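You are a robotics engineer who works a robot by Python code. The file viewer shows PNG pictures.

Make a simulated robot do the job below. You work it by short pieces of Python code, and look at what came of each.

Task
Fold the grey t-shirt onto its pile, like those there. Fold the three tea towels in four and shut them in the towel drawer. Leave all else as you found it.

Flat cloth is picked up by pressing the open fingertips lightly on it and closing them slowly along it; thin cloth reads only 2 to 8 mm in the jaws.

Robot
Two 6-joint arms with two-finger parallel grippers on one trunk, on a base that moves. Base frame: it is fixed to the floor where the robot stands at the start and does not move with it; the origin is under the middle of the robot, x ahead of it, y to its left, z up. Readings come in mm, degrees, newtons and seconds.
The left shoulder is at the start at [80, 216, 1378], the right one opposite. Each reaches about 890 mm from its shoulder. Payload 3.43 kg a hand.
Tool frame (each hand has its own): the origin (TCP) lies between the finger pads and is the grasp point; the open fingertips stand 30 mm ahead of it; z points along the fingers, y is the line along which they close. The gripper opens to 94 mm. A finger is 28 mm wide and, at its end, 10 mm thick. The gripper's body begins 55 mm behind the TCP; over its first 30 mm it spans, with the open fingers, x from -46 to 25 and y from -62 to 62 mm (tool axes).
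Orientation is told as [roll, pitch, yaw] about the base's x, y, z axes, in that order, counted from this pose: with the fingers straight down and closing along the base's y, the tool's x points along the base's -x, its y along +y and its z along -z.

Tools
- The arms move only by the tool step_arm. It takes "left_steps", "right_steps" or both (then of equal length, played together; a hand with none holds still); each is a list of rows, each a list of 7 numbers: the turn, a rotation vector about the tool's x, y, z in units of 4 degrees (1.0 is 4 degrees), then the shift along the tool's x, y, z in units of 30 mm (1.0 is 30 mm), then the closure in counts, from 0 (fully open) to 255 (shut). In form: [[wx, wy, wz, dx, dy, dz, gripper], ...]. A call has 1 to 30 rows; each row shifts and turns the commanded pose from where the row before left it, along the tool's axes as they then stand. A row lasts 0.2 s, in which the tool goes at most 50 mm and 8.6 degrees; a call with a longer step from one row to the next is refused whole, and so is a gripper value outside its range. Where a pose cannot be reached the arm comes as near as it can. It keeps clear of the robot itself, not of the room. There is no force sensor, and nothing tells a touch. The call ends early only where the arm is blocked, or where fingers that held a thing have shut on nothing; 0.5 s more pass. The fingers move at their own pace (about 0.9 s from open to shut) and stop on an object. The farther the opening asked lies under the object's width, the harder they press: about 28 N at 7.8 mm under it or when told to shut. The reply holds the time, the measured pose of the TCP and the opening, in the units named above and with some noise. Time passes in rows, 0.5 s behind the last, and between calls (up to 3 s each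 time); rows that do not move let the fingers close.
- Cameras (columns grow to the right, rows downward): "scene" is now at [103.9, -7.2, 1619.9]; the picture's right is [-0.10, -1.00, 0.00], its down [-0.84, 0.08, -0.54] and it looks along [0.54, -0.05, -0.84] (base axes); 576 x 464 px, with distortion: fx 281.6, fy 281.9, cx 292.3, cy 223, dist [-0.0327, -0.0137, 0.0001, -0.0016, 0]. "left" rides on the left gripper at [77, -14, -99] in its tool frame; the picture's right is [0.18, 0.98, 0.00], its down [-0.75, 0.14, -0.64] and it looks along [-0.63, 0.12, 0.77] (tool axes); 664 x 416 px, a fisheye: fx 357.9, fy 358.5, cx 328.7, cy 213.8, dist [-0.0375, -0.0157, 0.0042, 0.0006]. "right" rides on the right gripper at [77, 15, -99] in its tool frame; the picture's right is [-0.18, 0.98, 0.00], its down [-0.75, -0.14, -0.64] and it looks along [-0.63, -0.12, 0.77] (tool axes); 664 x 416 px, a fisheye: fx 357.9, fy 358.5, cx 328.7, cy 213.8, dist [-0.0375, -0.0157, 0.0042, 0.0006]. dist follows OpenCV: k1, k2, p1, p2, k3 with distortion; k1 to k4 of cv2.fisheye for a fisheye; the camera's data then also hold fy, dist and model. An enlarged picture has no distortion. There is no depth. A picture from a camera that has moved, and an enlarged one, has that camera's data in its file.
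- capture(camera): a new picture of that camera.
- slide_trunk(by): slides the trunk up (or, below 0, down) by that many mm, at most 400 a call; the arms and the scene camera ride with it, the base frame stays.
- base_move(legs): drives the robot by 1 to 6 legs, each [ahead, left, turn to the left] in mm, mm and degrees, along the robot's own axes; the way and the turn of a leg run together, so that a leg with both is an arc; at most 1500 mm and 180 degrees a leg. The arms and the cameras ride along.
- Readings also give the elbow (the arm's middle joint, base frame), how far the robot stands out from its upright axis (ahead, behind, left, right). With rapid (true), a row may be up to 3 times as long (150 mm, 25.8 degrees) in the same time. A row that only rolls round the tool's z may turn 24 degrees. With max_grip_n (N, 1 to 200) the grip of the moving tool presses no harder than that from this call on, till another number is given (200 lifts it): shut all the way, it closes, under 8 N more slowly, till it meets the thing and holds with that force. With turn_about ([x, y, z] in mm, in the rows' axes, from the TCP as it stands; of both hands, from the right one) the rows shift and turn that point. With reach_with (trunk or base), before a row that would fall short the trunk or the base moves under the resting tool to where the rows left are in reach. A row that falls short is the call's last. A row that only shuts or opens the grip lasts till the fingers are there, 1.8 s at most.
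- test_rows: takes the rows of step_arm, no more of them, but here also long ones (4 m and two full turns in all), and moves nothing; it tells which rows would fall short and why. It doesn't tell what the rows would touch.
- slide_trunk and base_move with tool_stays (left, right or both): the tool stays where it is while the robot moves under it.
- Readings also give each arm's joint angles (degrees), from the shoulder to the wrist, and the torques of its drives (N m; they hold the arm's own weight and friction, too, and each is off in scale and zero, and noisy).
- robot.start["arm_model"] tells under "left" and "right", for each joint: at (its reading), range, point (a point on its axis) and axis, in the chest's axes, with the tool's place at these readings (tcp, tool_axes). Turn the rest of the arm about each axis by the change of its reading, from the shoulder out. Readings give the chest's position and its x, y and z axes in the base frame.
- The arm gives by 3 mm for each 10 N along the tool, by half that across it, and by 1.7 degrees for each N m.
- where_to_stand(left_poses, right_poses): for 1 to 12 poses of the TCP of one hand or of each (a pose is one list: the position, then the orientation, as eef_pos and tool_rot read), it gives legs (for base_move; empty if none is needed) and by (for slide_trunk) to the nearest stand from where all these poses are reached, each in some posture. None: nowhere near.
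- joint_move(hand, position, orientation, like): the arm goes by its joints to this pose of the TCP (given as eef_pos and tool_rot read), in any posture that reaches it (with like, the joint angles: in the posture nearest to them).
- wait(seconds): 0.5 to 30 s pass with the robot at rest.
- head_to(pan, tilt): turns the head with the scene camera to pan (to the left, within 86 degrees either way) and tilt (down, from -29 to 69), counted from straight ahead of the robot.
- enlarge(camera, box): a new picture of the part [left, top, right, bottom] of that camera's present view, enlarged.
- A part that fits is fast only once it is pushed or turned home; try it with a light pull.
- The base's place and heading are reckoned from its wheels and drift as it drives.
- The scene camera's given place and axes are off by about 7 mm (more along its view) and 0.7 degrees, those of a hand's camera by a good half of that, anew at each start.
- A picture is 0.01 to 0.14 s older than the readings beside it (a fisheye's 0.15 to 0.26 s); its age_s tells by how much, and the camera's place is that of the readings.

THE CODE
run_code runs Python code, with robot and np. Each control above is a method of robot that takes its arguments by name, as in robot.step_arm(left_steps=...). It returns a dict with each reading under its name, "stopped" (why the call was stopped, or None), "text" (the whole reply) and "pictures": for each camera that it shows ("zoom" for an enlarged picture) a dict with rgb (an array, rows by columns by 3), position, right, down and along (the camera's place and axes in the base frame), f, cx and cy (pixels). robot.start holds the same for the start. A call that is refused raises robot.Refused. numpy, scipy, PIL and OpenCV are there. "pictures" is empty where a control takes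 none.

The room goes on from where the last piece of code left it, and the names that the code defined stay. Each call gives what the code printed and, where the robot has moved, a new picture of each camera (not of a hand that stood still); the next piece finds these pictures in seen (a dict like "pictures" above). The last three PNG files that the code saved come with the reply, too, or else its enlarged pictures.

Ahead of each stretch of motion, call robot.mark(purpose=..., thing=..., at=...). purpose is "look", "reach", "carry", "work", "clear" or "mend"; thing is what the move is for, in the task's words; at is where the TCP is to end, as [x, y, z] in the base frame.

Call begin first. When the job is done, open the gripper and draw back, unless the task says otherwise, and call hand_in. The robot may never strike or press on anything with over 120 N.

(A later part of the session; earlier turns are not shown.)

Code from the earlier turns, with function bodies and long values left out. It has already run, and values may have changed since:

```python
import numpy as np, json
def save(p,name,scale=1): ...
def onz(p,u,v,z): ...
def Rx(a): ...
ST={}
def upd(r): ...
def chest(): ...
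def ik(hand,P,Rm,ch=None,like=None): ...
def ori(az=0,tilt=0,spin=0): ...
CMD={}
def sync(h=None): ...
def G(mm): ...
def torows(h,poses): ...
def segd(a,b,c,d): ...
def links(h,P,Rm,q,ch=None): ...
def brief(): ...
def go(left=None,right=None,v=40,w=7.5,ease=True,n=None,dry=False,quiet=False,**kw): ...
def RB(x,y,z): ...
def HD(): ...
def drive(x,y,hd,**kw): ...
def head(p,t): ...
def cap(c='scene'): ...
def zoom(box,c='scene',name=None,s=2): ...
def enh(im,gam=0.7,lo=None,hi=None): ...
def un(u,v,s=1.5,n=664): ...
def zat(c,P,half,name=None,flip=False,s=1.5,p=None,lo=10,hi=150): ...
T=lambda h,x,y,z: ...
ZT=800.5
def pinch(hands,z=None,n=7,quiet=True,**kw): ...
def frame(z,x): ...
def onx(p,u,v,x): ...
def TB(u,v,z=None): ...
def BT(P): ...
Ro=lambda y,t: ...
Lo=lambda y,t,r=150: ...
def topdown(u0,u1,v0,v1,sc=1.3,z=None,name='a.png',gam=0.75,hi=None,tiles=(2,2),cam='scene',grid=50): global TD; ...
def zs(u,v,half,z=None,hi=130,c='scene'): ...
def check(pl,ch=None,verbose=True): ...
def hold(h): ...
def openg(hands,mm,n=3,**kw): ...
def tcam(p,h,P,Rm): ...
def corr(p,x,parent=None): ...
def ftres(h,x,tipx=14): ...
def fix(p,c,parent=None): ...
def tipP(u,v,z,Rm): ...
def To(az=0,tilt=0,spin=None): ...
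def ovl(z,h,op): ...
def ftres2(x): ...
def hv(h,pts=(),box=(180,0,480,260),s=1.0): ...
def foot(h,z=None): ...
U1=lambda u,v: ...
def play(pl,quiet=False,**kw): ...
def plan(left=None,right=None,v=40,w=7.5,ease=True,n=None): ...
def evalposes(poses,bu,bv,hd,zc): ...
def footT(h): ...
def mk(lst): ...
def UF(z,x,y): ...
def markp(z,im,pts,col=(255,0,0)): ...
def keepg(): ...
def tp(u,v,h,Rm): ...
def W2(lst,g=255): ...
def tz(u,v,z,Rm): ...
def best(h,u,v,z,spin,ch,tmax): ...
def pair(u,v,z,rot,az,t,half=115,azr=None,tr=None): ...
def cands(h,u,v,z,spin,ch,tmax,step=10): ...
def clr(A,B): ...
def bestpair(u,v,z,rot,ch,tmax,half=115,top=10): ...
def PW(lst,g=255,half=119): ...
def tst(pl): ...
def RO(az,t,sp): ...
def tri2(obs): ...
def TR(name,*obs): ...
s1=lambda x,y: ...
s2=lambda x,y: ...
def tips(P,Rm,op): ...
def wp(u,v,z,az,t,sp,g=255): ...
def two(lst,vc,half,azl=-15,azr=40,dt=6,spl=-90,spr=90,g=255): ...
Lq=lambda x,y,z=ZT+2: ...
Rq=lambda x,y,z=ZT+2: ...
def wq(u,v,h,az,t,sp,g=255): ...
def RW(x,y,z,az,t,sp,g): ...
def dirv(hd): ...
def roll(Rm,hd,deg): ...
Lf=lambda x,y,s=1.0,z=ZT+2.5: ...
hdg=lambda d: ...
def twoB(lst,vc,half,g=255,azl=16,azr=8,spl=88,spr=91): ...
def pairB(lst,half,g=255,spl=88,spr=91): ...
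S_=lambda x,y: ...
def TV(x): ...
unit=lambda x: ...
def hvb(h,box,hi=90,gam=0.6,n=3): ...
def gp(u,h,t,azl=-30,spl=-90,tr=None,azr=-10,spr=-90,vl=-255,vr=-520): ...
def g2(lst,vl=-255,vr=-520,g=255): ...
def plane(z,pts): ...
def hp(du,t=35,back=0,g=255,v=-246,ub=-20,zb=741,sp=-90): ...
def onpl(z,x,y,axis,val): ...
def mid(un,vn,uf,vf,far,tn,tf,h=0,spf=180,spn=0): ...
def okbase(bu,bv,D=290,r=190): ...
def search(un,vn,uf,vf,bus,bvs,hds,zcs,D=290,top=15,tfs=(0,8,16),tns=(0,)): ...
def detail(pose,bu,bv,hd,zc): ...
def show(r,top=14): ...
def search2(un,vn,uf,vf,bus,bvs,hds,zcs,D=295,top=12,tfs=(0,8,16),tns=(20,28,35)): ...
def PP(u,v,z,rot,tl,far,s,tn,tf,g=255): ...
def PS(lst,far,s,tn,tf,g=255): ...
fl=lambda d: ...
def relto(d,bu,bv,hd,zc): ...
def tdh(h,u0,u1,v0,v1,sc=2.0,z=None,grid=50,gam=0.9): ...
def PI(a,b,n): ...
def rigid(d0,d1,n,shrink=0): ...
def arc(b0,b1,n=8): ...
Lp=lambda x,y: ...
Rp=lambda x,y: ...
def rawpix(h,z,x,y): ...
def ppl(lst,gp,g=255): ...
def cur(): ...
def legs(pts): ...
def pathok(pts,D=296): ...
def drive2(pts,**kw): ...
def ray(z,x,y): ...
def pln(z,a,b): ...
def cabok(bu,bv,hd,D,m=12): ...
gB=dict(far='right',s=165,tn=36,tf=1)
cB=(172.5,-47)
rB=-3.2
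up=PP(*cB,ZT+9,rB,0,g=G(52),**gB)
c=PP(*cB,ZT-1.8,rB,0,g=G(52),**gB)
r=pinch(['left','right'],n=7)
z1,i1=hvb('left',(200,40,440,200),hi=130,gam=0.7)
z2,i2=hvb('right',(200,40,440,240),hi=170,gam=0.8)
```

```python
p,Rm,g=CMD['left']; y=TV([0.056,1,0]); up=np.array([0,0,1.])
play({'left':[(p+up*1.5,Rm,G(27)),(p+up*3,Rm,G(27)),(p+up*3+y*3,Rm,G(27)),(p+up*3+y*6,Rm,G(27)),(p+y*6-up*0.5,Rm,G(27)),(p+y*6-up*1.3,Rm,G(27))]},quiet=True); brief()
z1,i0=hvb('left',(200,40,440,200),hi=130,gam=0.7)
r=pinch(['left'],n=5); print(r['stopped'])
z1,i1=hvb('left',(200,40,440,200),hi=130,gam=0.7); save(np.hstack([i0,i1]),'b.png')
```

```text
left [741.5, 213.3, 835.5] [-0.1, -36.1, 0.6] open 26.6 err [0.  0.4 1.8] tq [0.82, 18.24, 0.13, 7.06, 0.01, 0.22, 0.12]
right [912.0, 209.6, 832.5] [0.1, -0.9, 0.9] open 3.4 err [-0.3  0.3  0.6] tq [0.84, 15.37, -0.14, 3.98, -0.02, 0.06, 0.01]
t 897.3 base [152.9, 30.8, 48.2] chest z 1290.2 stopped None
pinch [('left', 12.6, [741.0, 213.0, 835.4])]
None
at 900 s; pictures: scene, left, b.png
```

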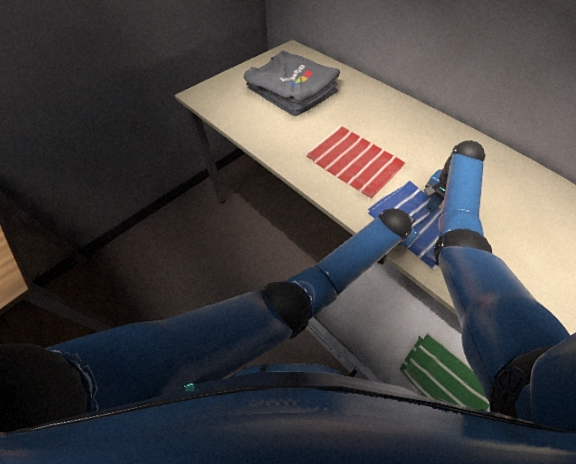

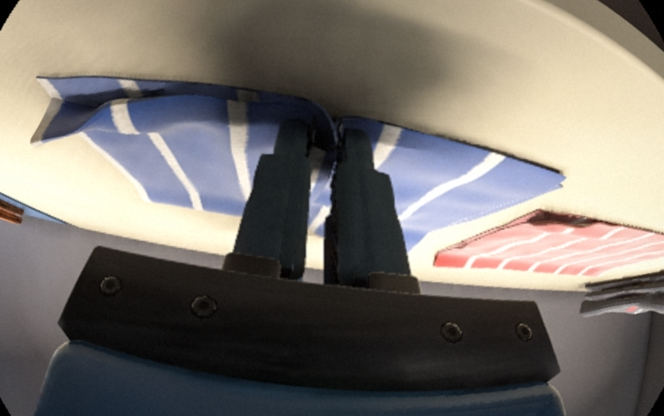

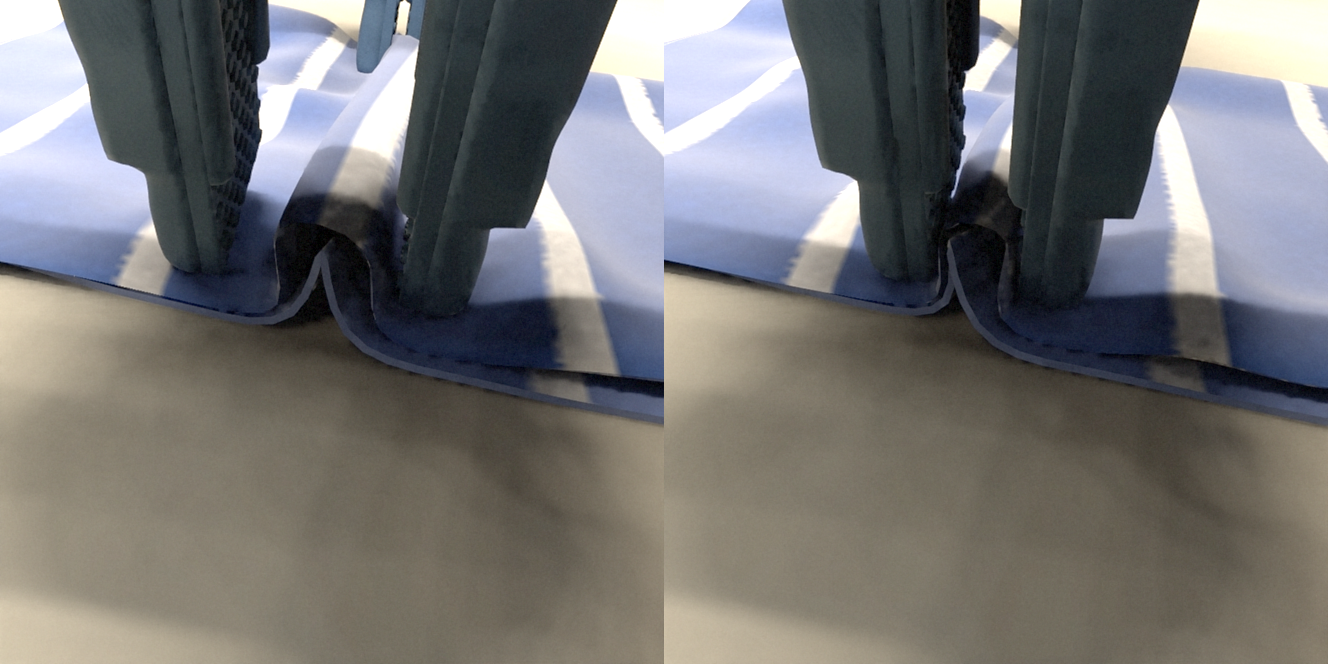

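```python
p,Rm,g=CMD['left']
play({'left':[(p-up*1.5,Rm,255),(p-up*1.5,Rm,G(26)),(p-up*1.5,Rm,G(40)),(p+up*3,Rm,G(40)),(p+up*6,Rm,G(40)),(p+up*6,Rm,G(48))]},quiet=True); brief()
z1,i0=hvb('left',(180,40,460,200),hi=130,gam=0.7); z2,i2=hvb('right',(160,0,480,240),hi=170,gam=0.8); save(np.hstack([i0,i2]),'b.png')
zl=z1; print(BT(T('left',14,0,30)).round(1))
```

```text
left [741.1, 213.9, 839.1] [0.2, -36.0, 0.6] open 48.2 err [-0.4  1.  -0.6] tq [0.69, 20.84, 0.05, 8.86, 0.03, 0.51, 0.12]
right [912.0, 209.7, 832.5] [0.1, -0.8, 0.9] open 3.4 err [-0.3  0.4  0.6] tq [0.8, 15.32, -0.25, 3.9, -0.06, 0.12, 0.0]
t 901.9 base [152.9, 30.8, 48.2] chest z 1290.1 stopped None
[ 90.2 -35.3 806.6]
at 902 s; pictures: scene, left, b.png
```

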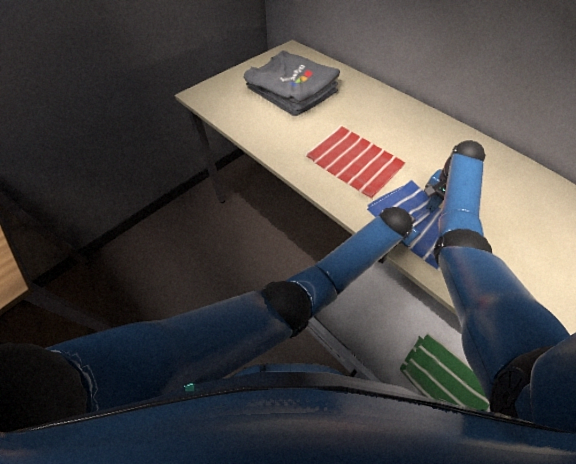

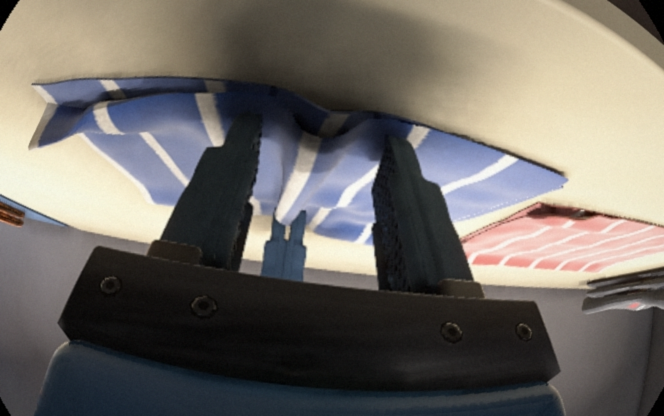

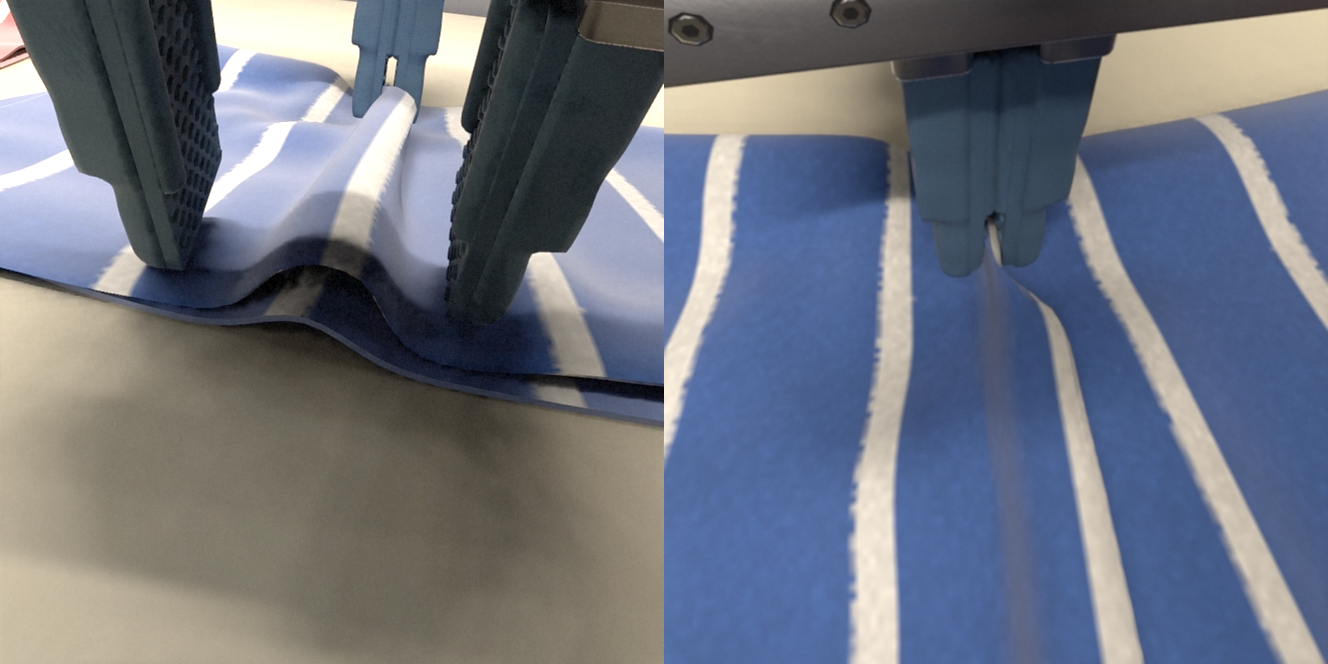

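```python
a=Lq(132,296,ZT+3.5); b=Lq(554,373,ZT+3.5); a2=BT(onz(zl,*UF(zl,132,296),ZT+3.5)); b2=BT(onz(zl,*UF(zl,554,373),ZT+3.5)); print(a2.round(1),b2.round(1))
print('lower',BT(onz(zl,*UF(zl,538,400),ZT+1.5)).round(1))
for s in(24.1,-24.1): print(BT(T('left',14,s,30)).round(1))
# material centre between the pins for a TCP at v
vl,vr=a2[1],b2[1]
for dv in(0,2,4,6):
    vc=BT(T('left',14,0,30))[1]+dv+0.056*(90-a2[0])
    mL=193.3-(vl-(vc+24.1)); mR=104.7+((vc-24.1)-vr); print(dv,round(mL,1),round(mR,1),round((mL+mR)/2,1))
```

```text
[ 84.7  -3.5 804. ] [ 79.8 -77.7 804. ]
lower [ 74.6 -74.3 802. ]
[ 91.5 -11.2 806.7]
[ 88.8 -59.4 806.5]
0 185.9 123.3 154.6
2 187.9 125.3 156.6
4 189.9 127.3 158.6
6 191.9 129.3 160.6
at 902 s; pictures: none, as the robot has not moved
```

```python
p,Rm,g=CMD['left']; q=p+y*2.7+TV([4,0,0])
play({'left':[(p+y*2.7+TV([3,0,0]),Rm,G(42)),(q,Rm,G(42)),(q-up*4,Rm,G(42)),(q-up*8.3,Rm,G(42))]},quiet=True); brief()
play({'left':[(CMD['left'][0],Rm,G(x)) for x in(38,34,30,26,22)]},quiet=True)
z1,i0=hvb('left',(200,40,440,200),hi=130,gam=0.7); save(i0,'b.png',1.2); print(ST['left_opening'])
```

```text
left [745.2, 216.7, 835.5] [0.2, -36.3, 0.6] open 42.3 err [-0.2  0.8  4.1] tq [0.76, 17.15, -0.14, 6.14, 0.09, 0.07, 0.09]
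right [911.5, 209.6, 832.5] [0.1, -0.9, 0.9] open 3.4 err [-0.8  0.3  0.6] tq [1.07, 15.25, -0.5, 3.94, 0.04, 0.06, -0.03]
t 903.0 base [152.9, 30.8, 48.2] chest z 1290.2 stopped None
21.3
at 905 s; pictures: scene, left, b.png
```

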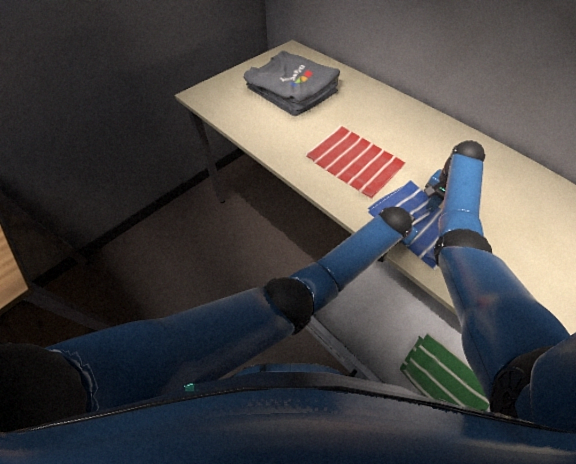

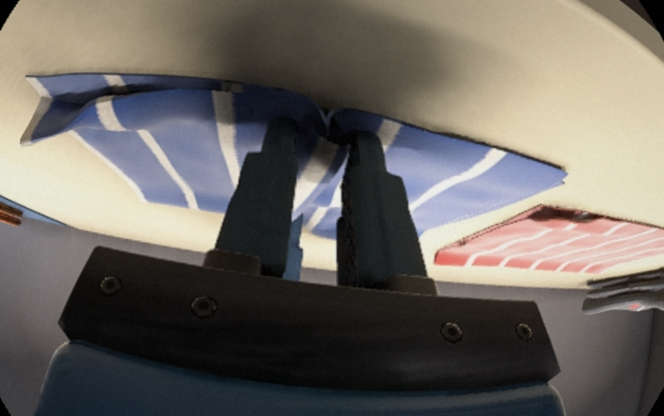

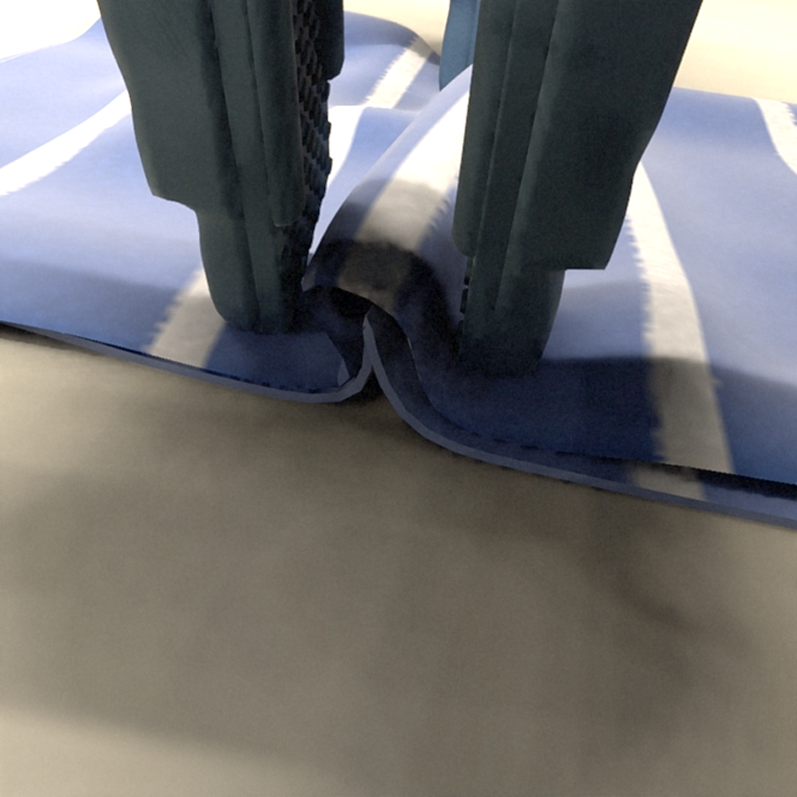

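```python
r=pinch(['left'],n=3); print(r['stopped'])
z1,i0=hvb('left',(200,40,440,200),hi=130,gam=0.7); save(i0,'b.png',1.2); print(ST['left_opening'])
```

```text
pinch [('left', 10.4, [745.8, 216.2, 835.4])]
None
10.4
at 907 s; pictures: scene, left, b.png
```

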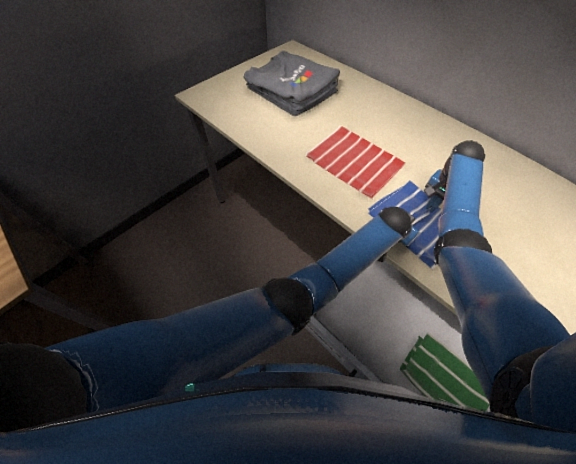

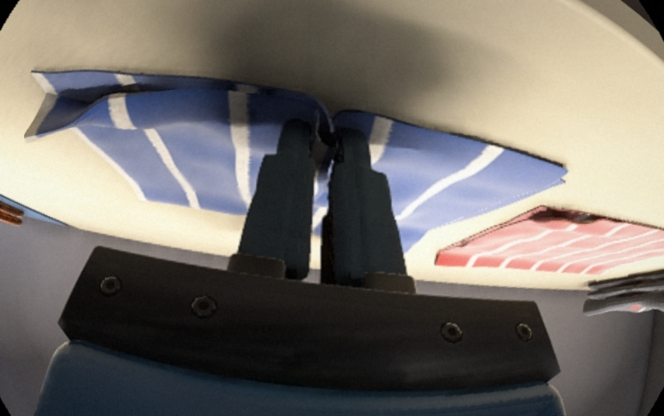

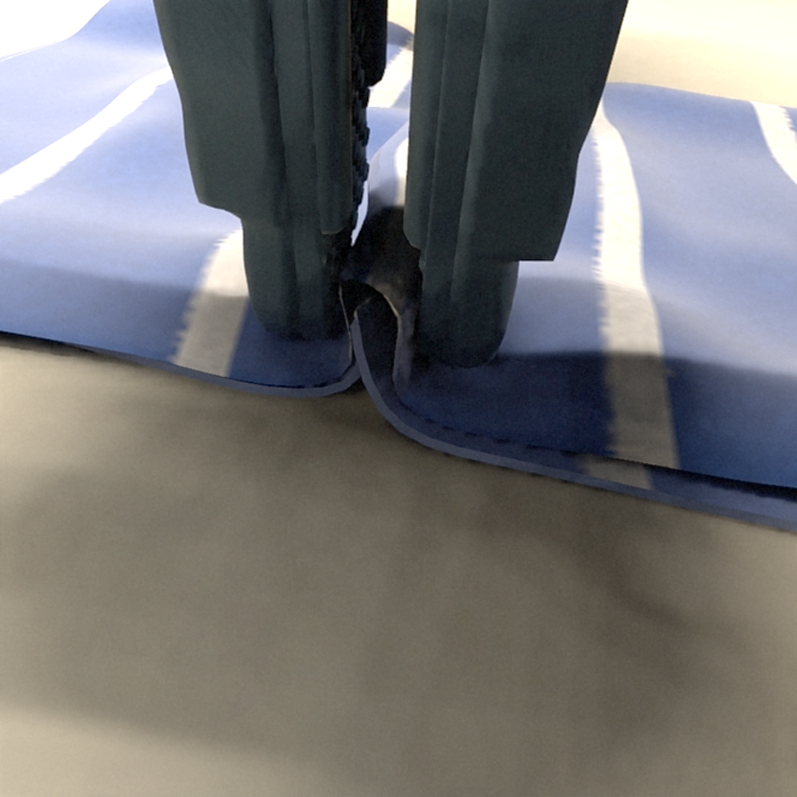

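```python
p,Rm,g=CMD['left']; cpt=p+Rm@np.array([14,0,30.])
R2=roll(Rm,-93,3.5); 
def at(c,Rx): return c-Rx@np.array([14,0,30.])
print([BT(at(cpt,R2)+R2@np.array([14,s,30.])).round(1) for s in(15,-15)])
play({'left':[(p+up*6.5,Rm,255),(p+up*6.5,Rm,G(21)),(at(cpt+up*7.5+y*4.5,R2),R2,G(21)),(at(cpt+up*7.5+y*4.5,R2),R2,G(21)),(at(cpt+up*4+y*4.5,R2),R2,G(21)),(at(cpt+up*1.2+y*4.5,R2),R2,G(21))]},quiet=True); brief()
z1,i0=hvb('left',(200,40,440,200),hi=130,gam=0.7)
play({'left':[(CMD['left'][0],R2,G(x)) for x in(18,15)]},quiet=True)
z1,i1=hvb('left',(200,40,440,200),hi=130,gam=0.7); save(np.hstack([i0,i1]),'b.png'); print(ST['left_opening'])
```

```text
[array([ 95.5, -18.7, 798. ]), array([ 93.8, -48.6, 799.8])]
left [745.4, 222.8, 836.0] [-4.0, -36.3, 2.9] open 21.3 err [0.1 0.4 3.5] tq [0.4, 16.3, -0.04, 6.73, 0.04, -0.09, 0.13]
right [911.6, 209.7, 832.5] [0.1, -0.9, 0.9] open 3.4 err [-0.7  0.4  0.6] tq [0.97, 15.19, -0.45, 3.94, -0.08, 0.02, 0.05]
t 908.7 base [152.9, 30.8, 48.2] chest z 1290.2 stopped None
15.1
at 910 s; pictures: scene, left, b.png
```

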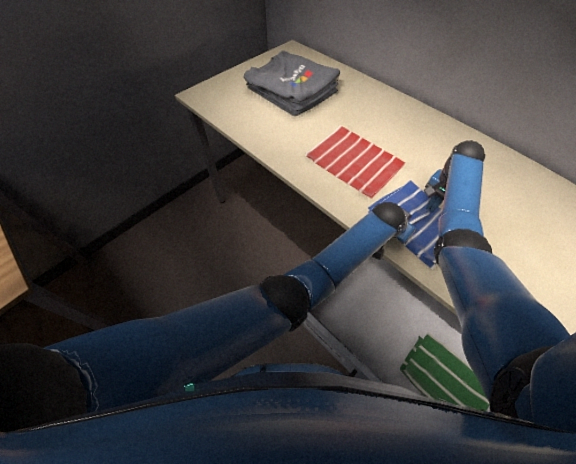

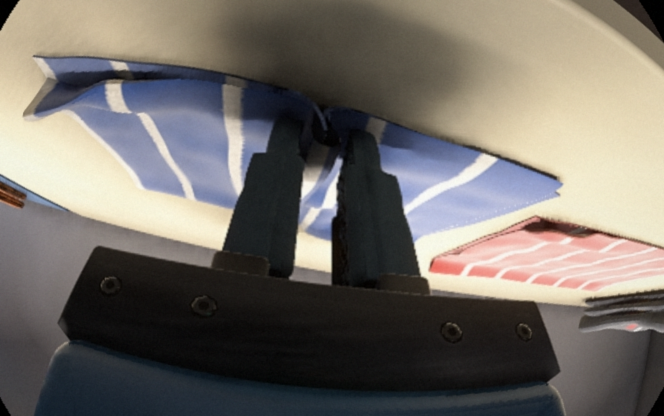

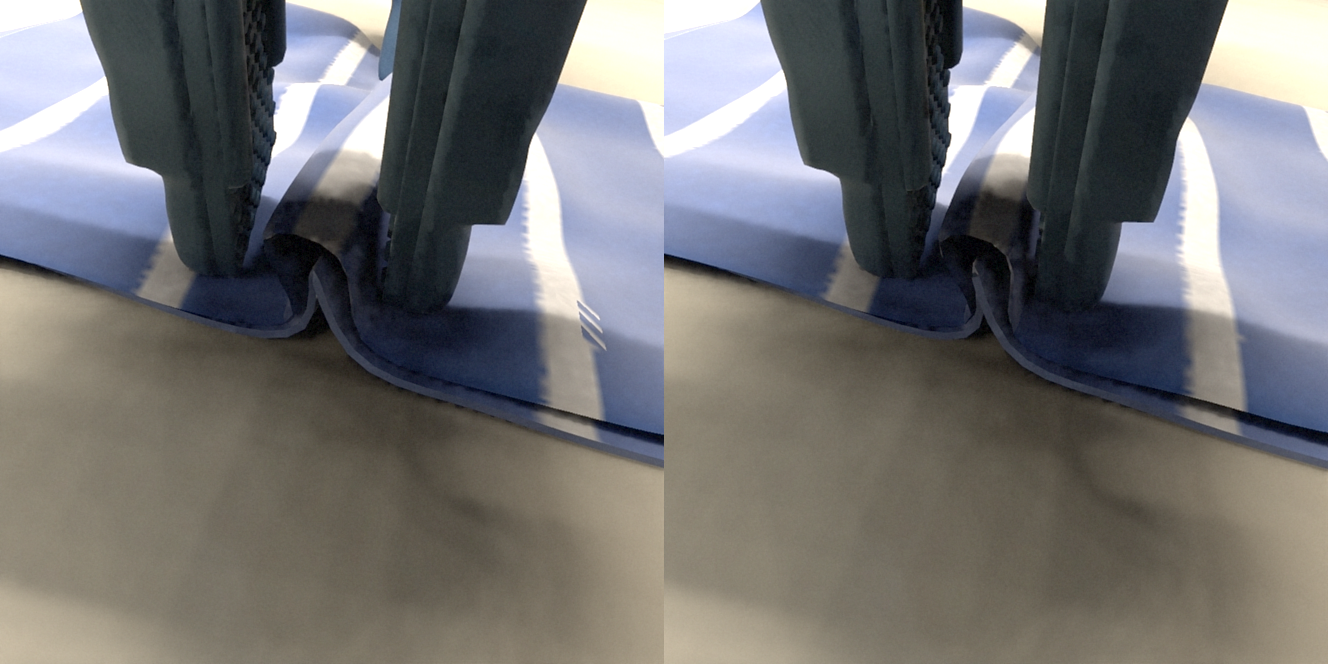

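```python
cl=cpt+y*2; pl_=at(cl+up*0.5,Rm); pr,Rr,_=CMD['right']
play({'left':[(pl_,Rm,G(15)),(pl_,Rm,G(33)),(pl_,Rm,G(52)),(pl_+up*4,Rm,G(52)),(pl_+up*10,Rm,G(52)),(pl_+up*10,Rm,G(43.5))],
      'right':[(pr-up*2,Rr,255),(pr-up*2,Rr,G(28)),(pr-up*2,Rr,G(52)),(pr+up*2,Rr,G(52)),(pr+up*9,Rr,G(52)),(pr+up*9,Rr,G(43.5))]},quiet=True); brief()
zl,i0=hvb('left',(170,40,470,220),hi=130,gam=0.7); zr,i2=hvb('right',(160,0,480,240),hi=170,gam=0.8); save(np.hstack([i0,i2]),'b.png')
save(np.hstack([tdh('left',20,330,-230,130,sc=1.9,z=ZT+3),tdh('right',20,330,-230,130,sc=1.9)]),'a.png')
```

```text
left [745.2, 218.9, 841.5] [-0.3, -36.0, 0.8] open 44.0 err [-0.2  1.  -0.4] tq [0.96, 21.33, 0.22, 8.87, 0.08, 0.55, 0.06]
right [912.1, 209.2, 840.4] [0.1, -0.9, 0.9] open 43.4 err [-0.2 -0.1 -0.5] tq [0.99, 16.52, -0.42, 4.44, -0.04, 0.06, -0.01]
t 912.3 base [152.9, 30.8, 48.2] chest z 1290.1 stopped None
at 912 s; pictures: scene, right, left, b.png, a.png
```

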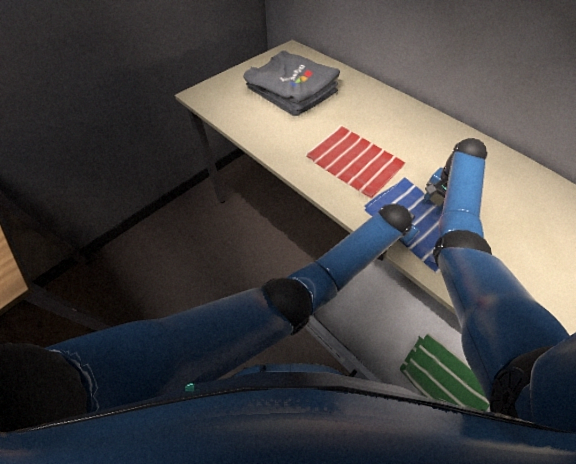

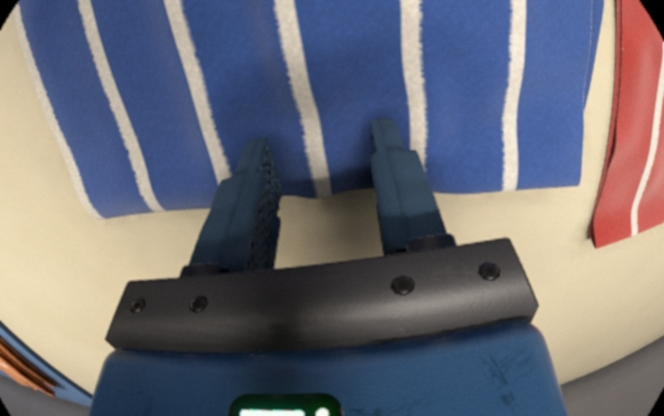

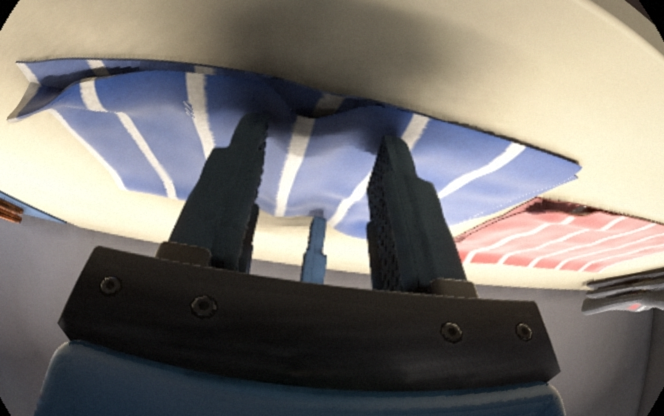

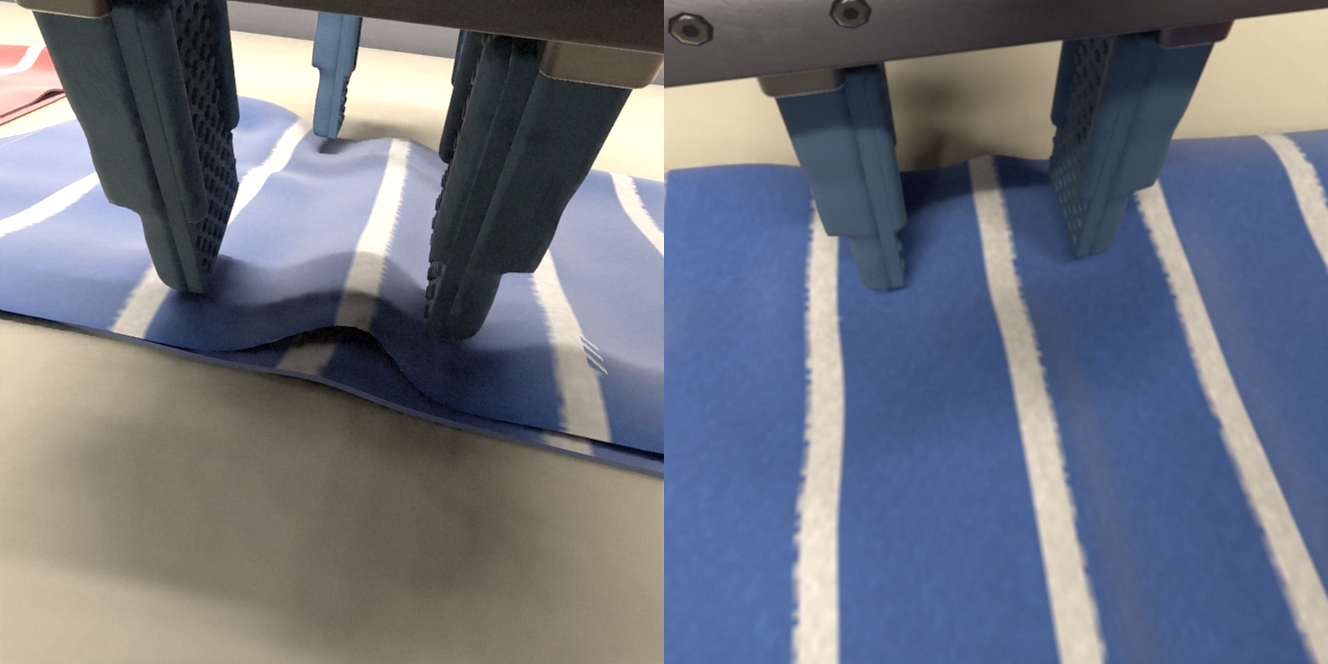

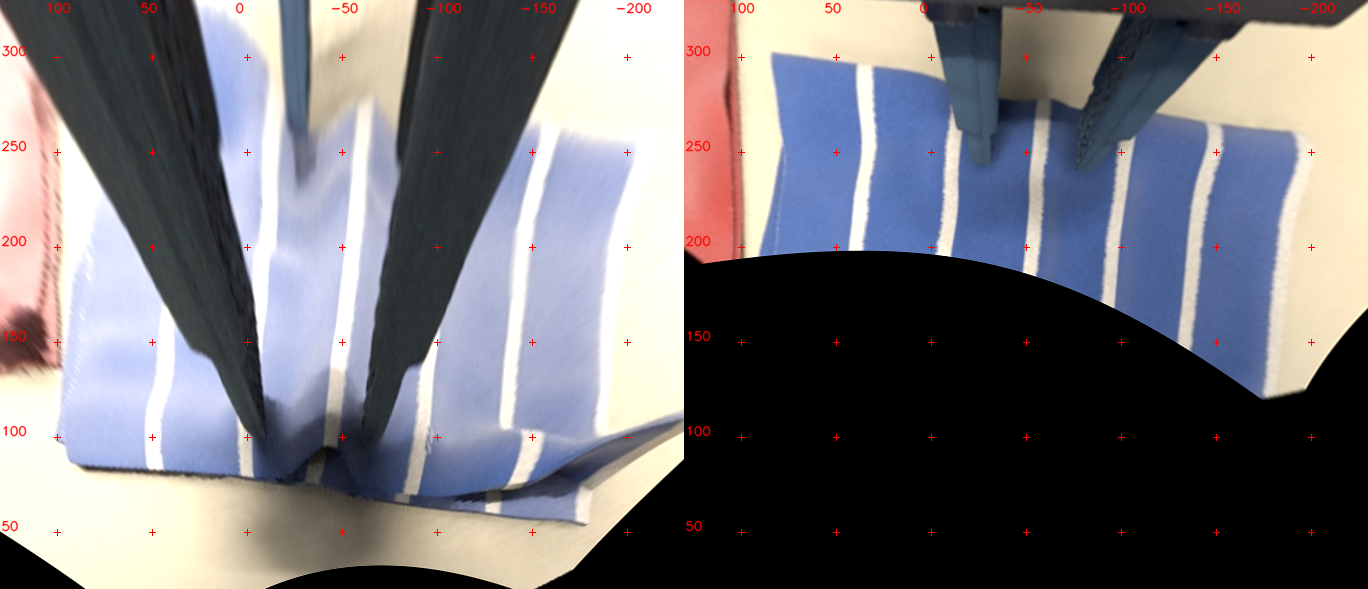

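```python
Lx=lambda x,y,h:BT(onz(zl,*UF(zl,x,y),ZT+h)).round(1); Rx=lambda x,y,h:BT(onz(zr,*UF(zr,x-664,y),ZT+h)).round(1)
print('top: 193',Lx(143,338,3.5),'104.7',Lx(567,428,3.5),' lower: 145',Lx(318,374,3),'153',Lx(277,366,2.5),'104.7',Lx(540,441,1.5))
print('concave',Lx(225,351,3.5),Lx(440,404,3.5))
print('far: 193',Rx(840,300,4),'145',Rx(1022,290,8),'104.7',Rx(1163,265,4))
for h in('left','right'): print(h,[BT(T(h,14 if h=='left' else 0,s,30)).round(1) for s in(21.7,0,-21.7)])
```

```text
top: 193 [ 8.45e+01 -1.00e-01  8.04e+02] 104.7 [ 77.1 -77.3 804. ]  lower: 145 [ 82.4 -33.8 803.5] 153 [ 83.7 -26.1 803. ] 104.7 [ 75.2 -72.7 802. ]
concave [ 84.4 -15.9 804. ] [ 78.3 -55.7 804. ]
far: 193 [244.8 -12.7 804.5] 145 [234.8 -57.1 808.5] 104.7 [234.6 -95.8 804.5]
left [array([ 95.9,  -9.2, 808.9]), array([ 94.6, -30.8, 809. ]), array([ 93.3, -52.5, 809.1])]
right [array([255.8, -30. , 810.4]), array([254.6, -51.6, 810.4]), array([253.4, -73.3, 810.4])]
at 912 s; pictures: none, as the robot has not moved
```

```python
Rn=To(-3.2,36,-3.2)
def nl(v,h,op,u=93): return (tipP(u,v,ZT+h,Rn),Rn,G(op))
rows=[nl(-34,8,48),nl(-34,4,48),nl(-34,0.3,48),nl(-33,0.3,52),nl(-31.5,0.3,57),nl(-30,0.3,62),nl(-30,0.3,62),nl(-30,5,62),nl(-32,9,62),nl(-36,9,44)]
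play({'left':rows},quiet=True); brief()
zl,i0=hvb('left',(170,40,470,220),hi=130,gam=0.7); zr,i2=hvb('right',(160,0,480,240),hi=170,gam=0.8); save(np.hstack([i0,i2]),'b.png')
```

```text
left [743.9, 214.1, 841.2] [0.1, -35.8, 0.6] open 44.2 err [-0.1  0.6 -0.8] tq [1.12, 20.9, 0.21, 9.09, 0.02, 0.51, 0.05]
right [912.3, 209.3, 840.1] [0.1, -0.9, 0.9] open 43.4 err [-0.   0.  -0.8] tq [0.91, 16.4, -0.42, 4.49, -0.08, 0.04, 0.03]
t 914.8 base [152.9, 30.8, 48.2] chest z 1290.1 stopped None
at 915 s; pictures: scene, left, b.png
```

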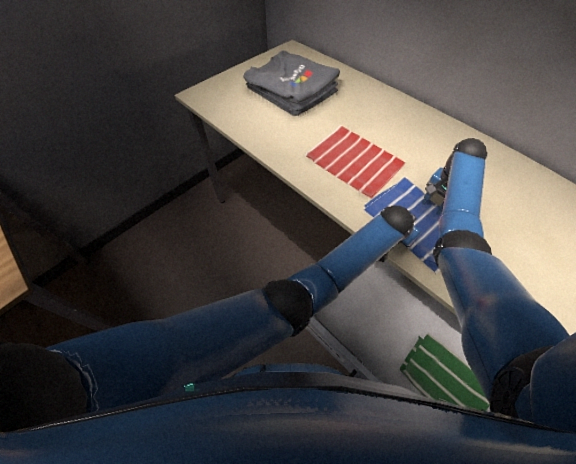

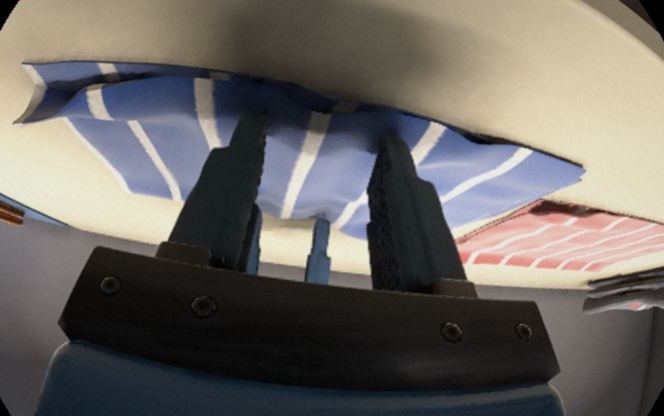

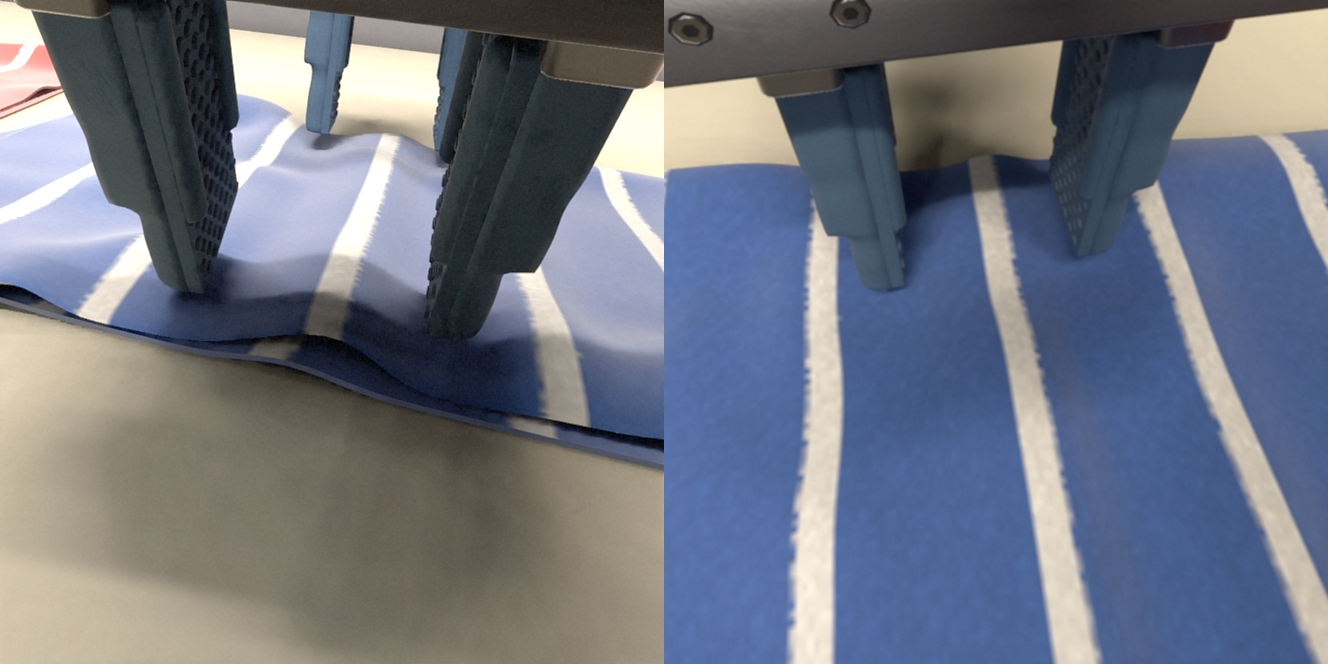

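```python
np.set_printoptions(suppress=True)
print('top: 193',Lx(110,322,3.5),'153',Lx(304,335,6),'145',Lx(341,340,6),'104.7',Lx(545,419,3.5))
print('lower: 193',Lx(80,320,1.5),'145',Lx(288,358,3),'153',Lx(248,353,2.5),'104.7',Lx(510,427,1.5))
print('top stripe dir',Lx(150,265,3.5),Lx(360,258,6),Lx(530,290,3.5))
```

```text
top: 193 [ 86.4   3.5 804. ] 153 [ 87.8 -34.5 806.5] 145 [ 88.  -41.7 806.5] 104.7 [ 76.3 -78.2 804. ]
lower: 193 [ 88.8  10.6 802. ] 145 [ 84.  -32.2 803.5] 153 [ 84.4 -24.4 803. ] 104.7 [ 75.4 -72.4 802. ]
top stripe dir [112.8   4.2 804. ] [127.5 -44.7 806.5] [128.1 -87.3 804. ]
at 915 s; pictures: none, as the robot has not moved
```

```python
Rf=To(-4,1,-4)
def nr(v,h,op,u=253): return (tipP(u,v,ZT+h,Rf),Rf,G(op))
robot.mark(purpose='work',thing='blue tea towel',at=list(nl(-42.7,-2,64,94)[0].round()))
play({'left':[nl(-39,10,64,94),nl(-42.7,10,64,94),nl(-42.7,8,64,94),nl(-42.7,3,64,94),nl(-42.7,-1.8,64,94)],'right':[nr(-55,11,62),nr(-58.7,11,62),nr(-58.7,9,62),nr(-58.7,4,62),nr(-58.7,-1.5,62)]},quiet=True); brief()
play({h:[(CMD[h][0],CMD[h][1],G(x)) for x in(58,54,50,46,42,38)] for h in('left','right')},quiet=True)
zl,i1=hvb('left',(200,40,440,200),hi=130,gam=0.7); zr,i2=hvb('right',(200,40,440,240),hi=170,gam=0.8); save(np.hstack([i1,i2]),'b.png')
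```

```text
left [745.8, 207.7, 835.5] [0.0, -36.2, 0.6] open 64.1 err [0.4 0.8 4.3] tq [0.36, 15.94, 0.02, 6.21, 0.16, -0.21, 0.11]
right [910.1, 202.2, 832.2] [0.1, -1.0, 0.0] open 62.2 err [-0.9  0.1  3.2] tq [0.7, 13.98, -0.58, 3.39, 0.05, 0.07, 0.05]
t 916.4 base [152.9, 30.8, 48.2] chest z 1290.3 stopped None
at 919 s; pictures: scene, right, left, b.png
```

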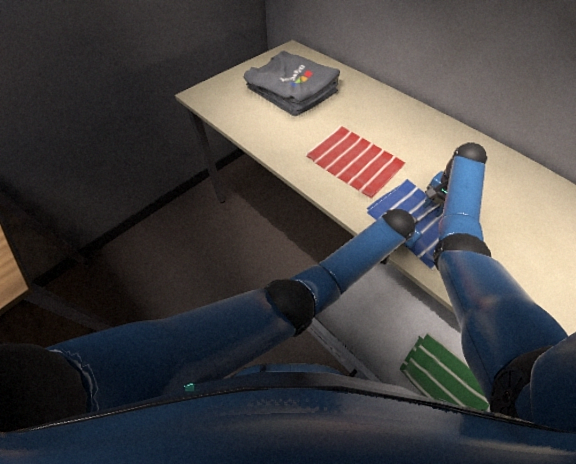

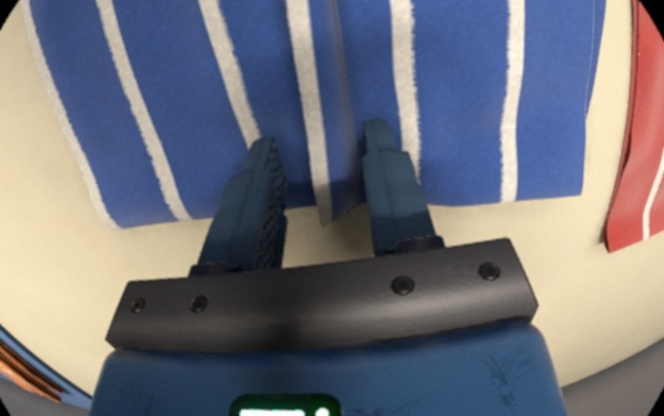

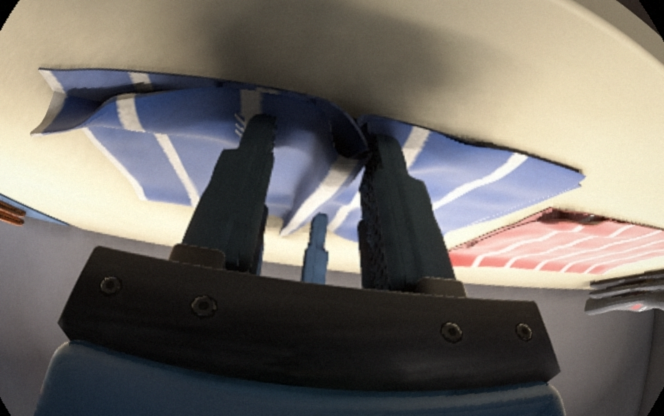

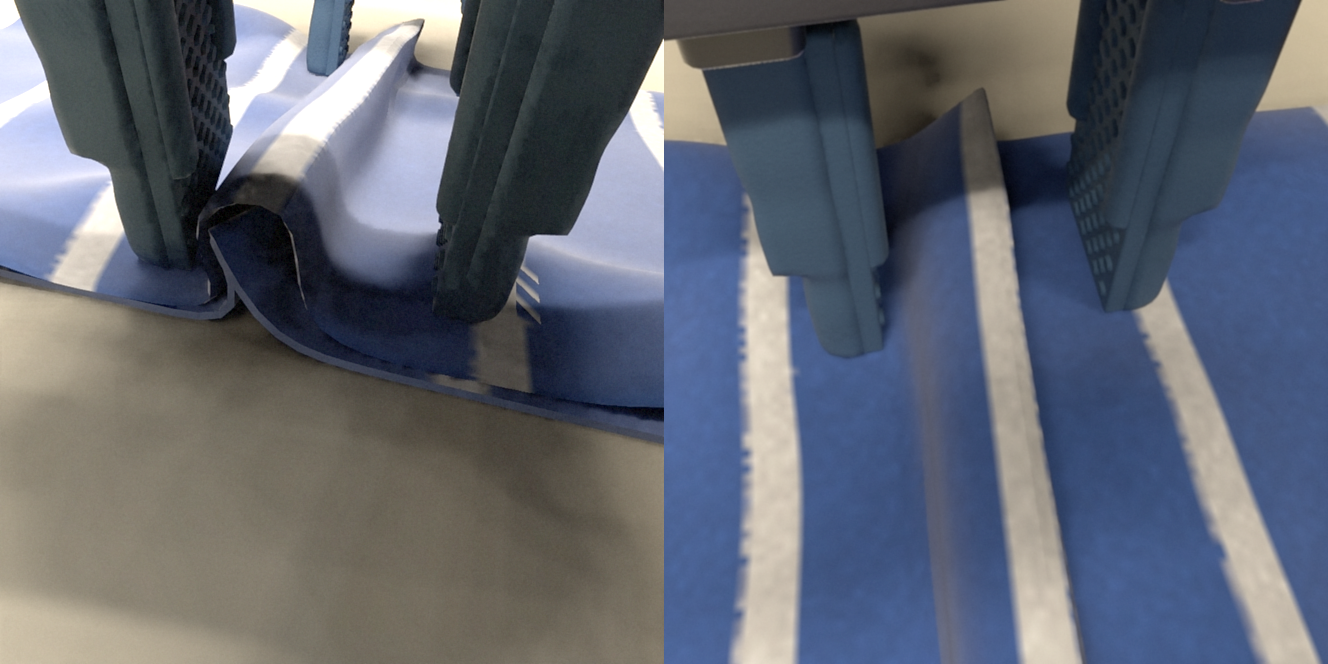

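```python
play({h:[(CMD[h][0],CMD[h][1],G(x)) for x in(34,30,26,22)] for h in('left','right')},quiet=True)
zl,i1=hvb('left',(200,40,440,200),hi=130,gam=0.7); zr,i2=hvb('right',(200,40,440,240),hi=170,gam=0.8); save(np.hstack([i1,i2]),'b.png')
```

```text
at 921 s; pictures: scene, right, left, b.png
```

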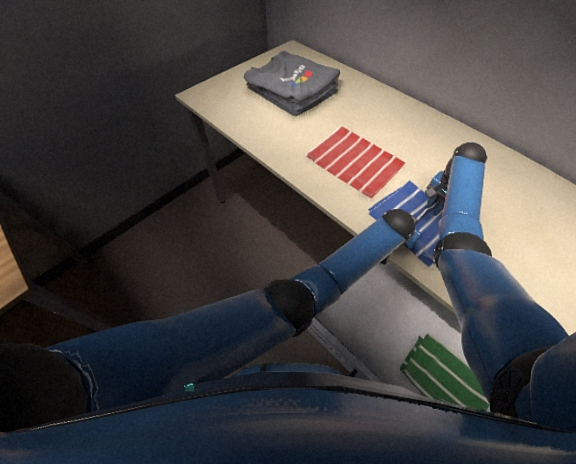

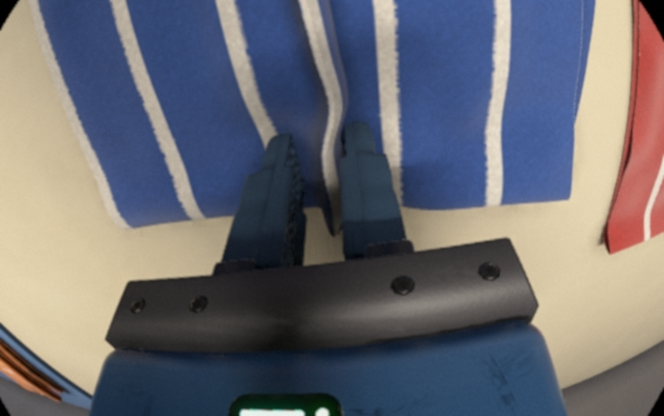

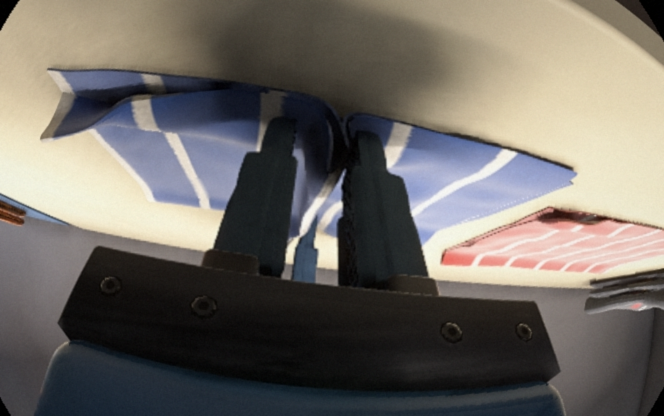

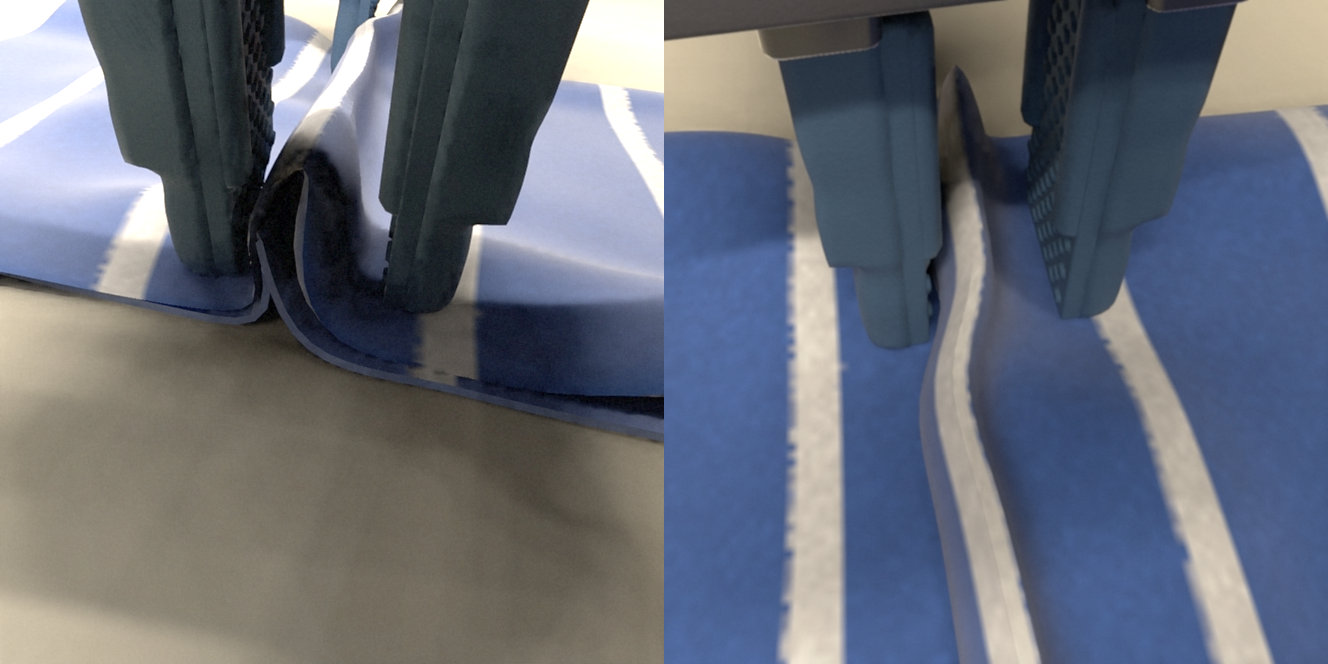

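```python
r=pinch(['left','right'],n=4); print(r['stopped'])
play({h:[(CMD[h][0]+[0,0,z],CMD[h][1],255) for z in(3,7,12,18)] for h in('left','right')},quiet=True); brief()
zl,i1=hvb('left',(200,20,440,200),hi=130,gam=0.7); zr,i2=hvb('right',(200,20,440,240),hi=170,gam=0.8); save(np.hstack([i1,i2]),'b.png')
```

```text
pinch [('left', 7.6, [745.8, 207.5, 835.4]), ('right', 6.4, [910.1, 202.9, 832.2])]
None
left [745.2, 207.6, 848.4] [-0.1, -35.8, 0.7] open 7.3 err [-0.2  0.7 -0.8] tq [0.92, 21.5, -0.11, 8.73, -0.01, 0.63, 0.1]
right [910.9, 201.9, 846.7] [0.0, -1.0, -0.2] open 6.4 err [-0.1 -0.2 -0.3] tq [0.52, 16.77, -0.86, 4.28, -0.11, 0.17, 0.04]
t 929.5 base [152.9, 30.8, 48.2] chest z 1290.1 stopped None
at 929 s; pictures: scene, right, left, b.png
```

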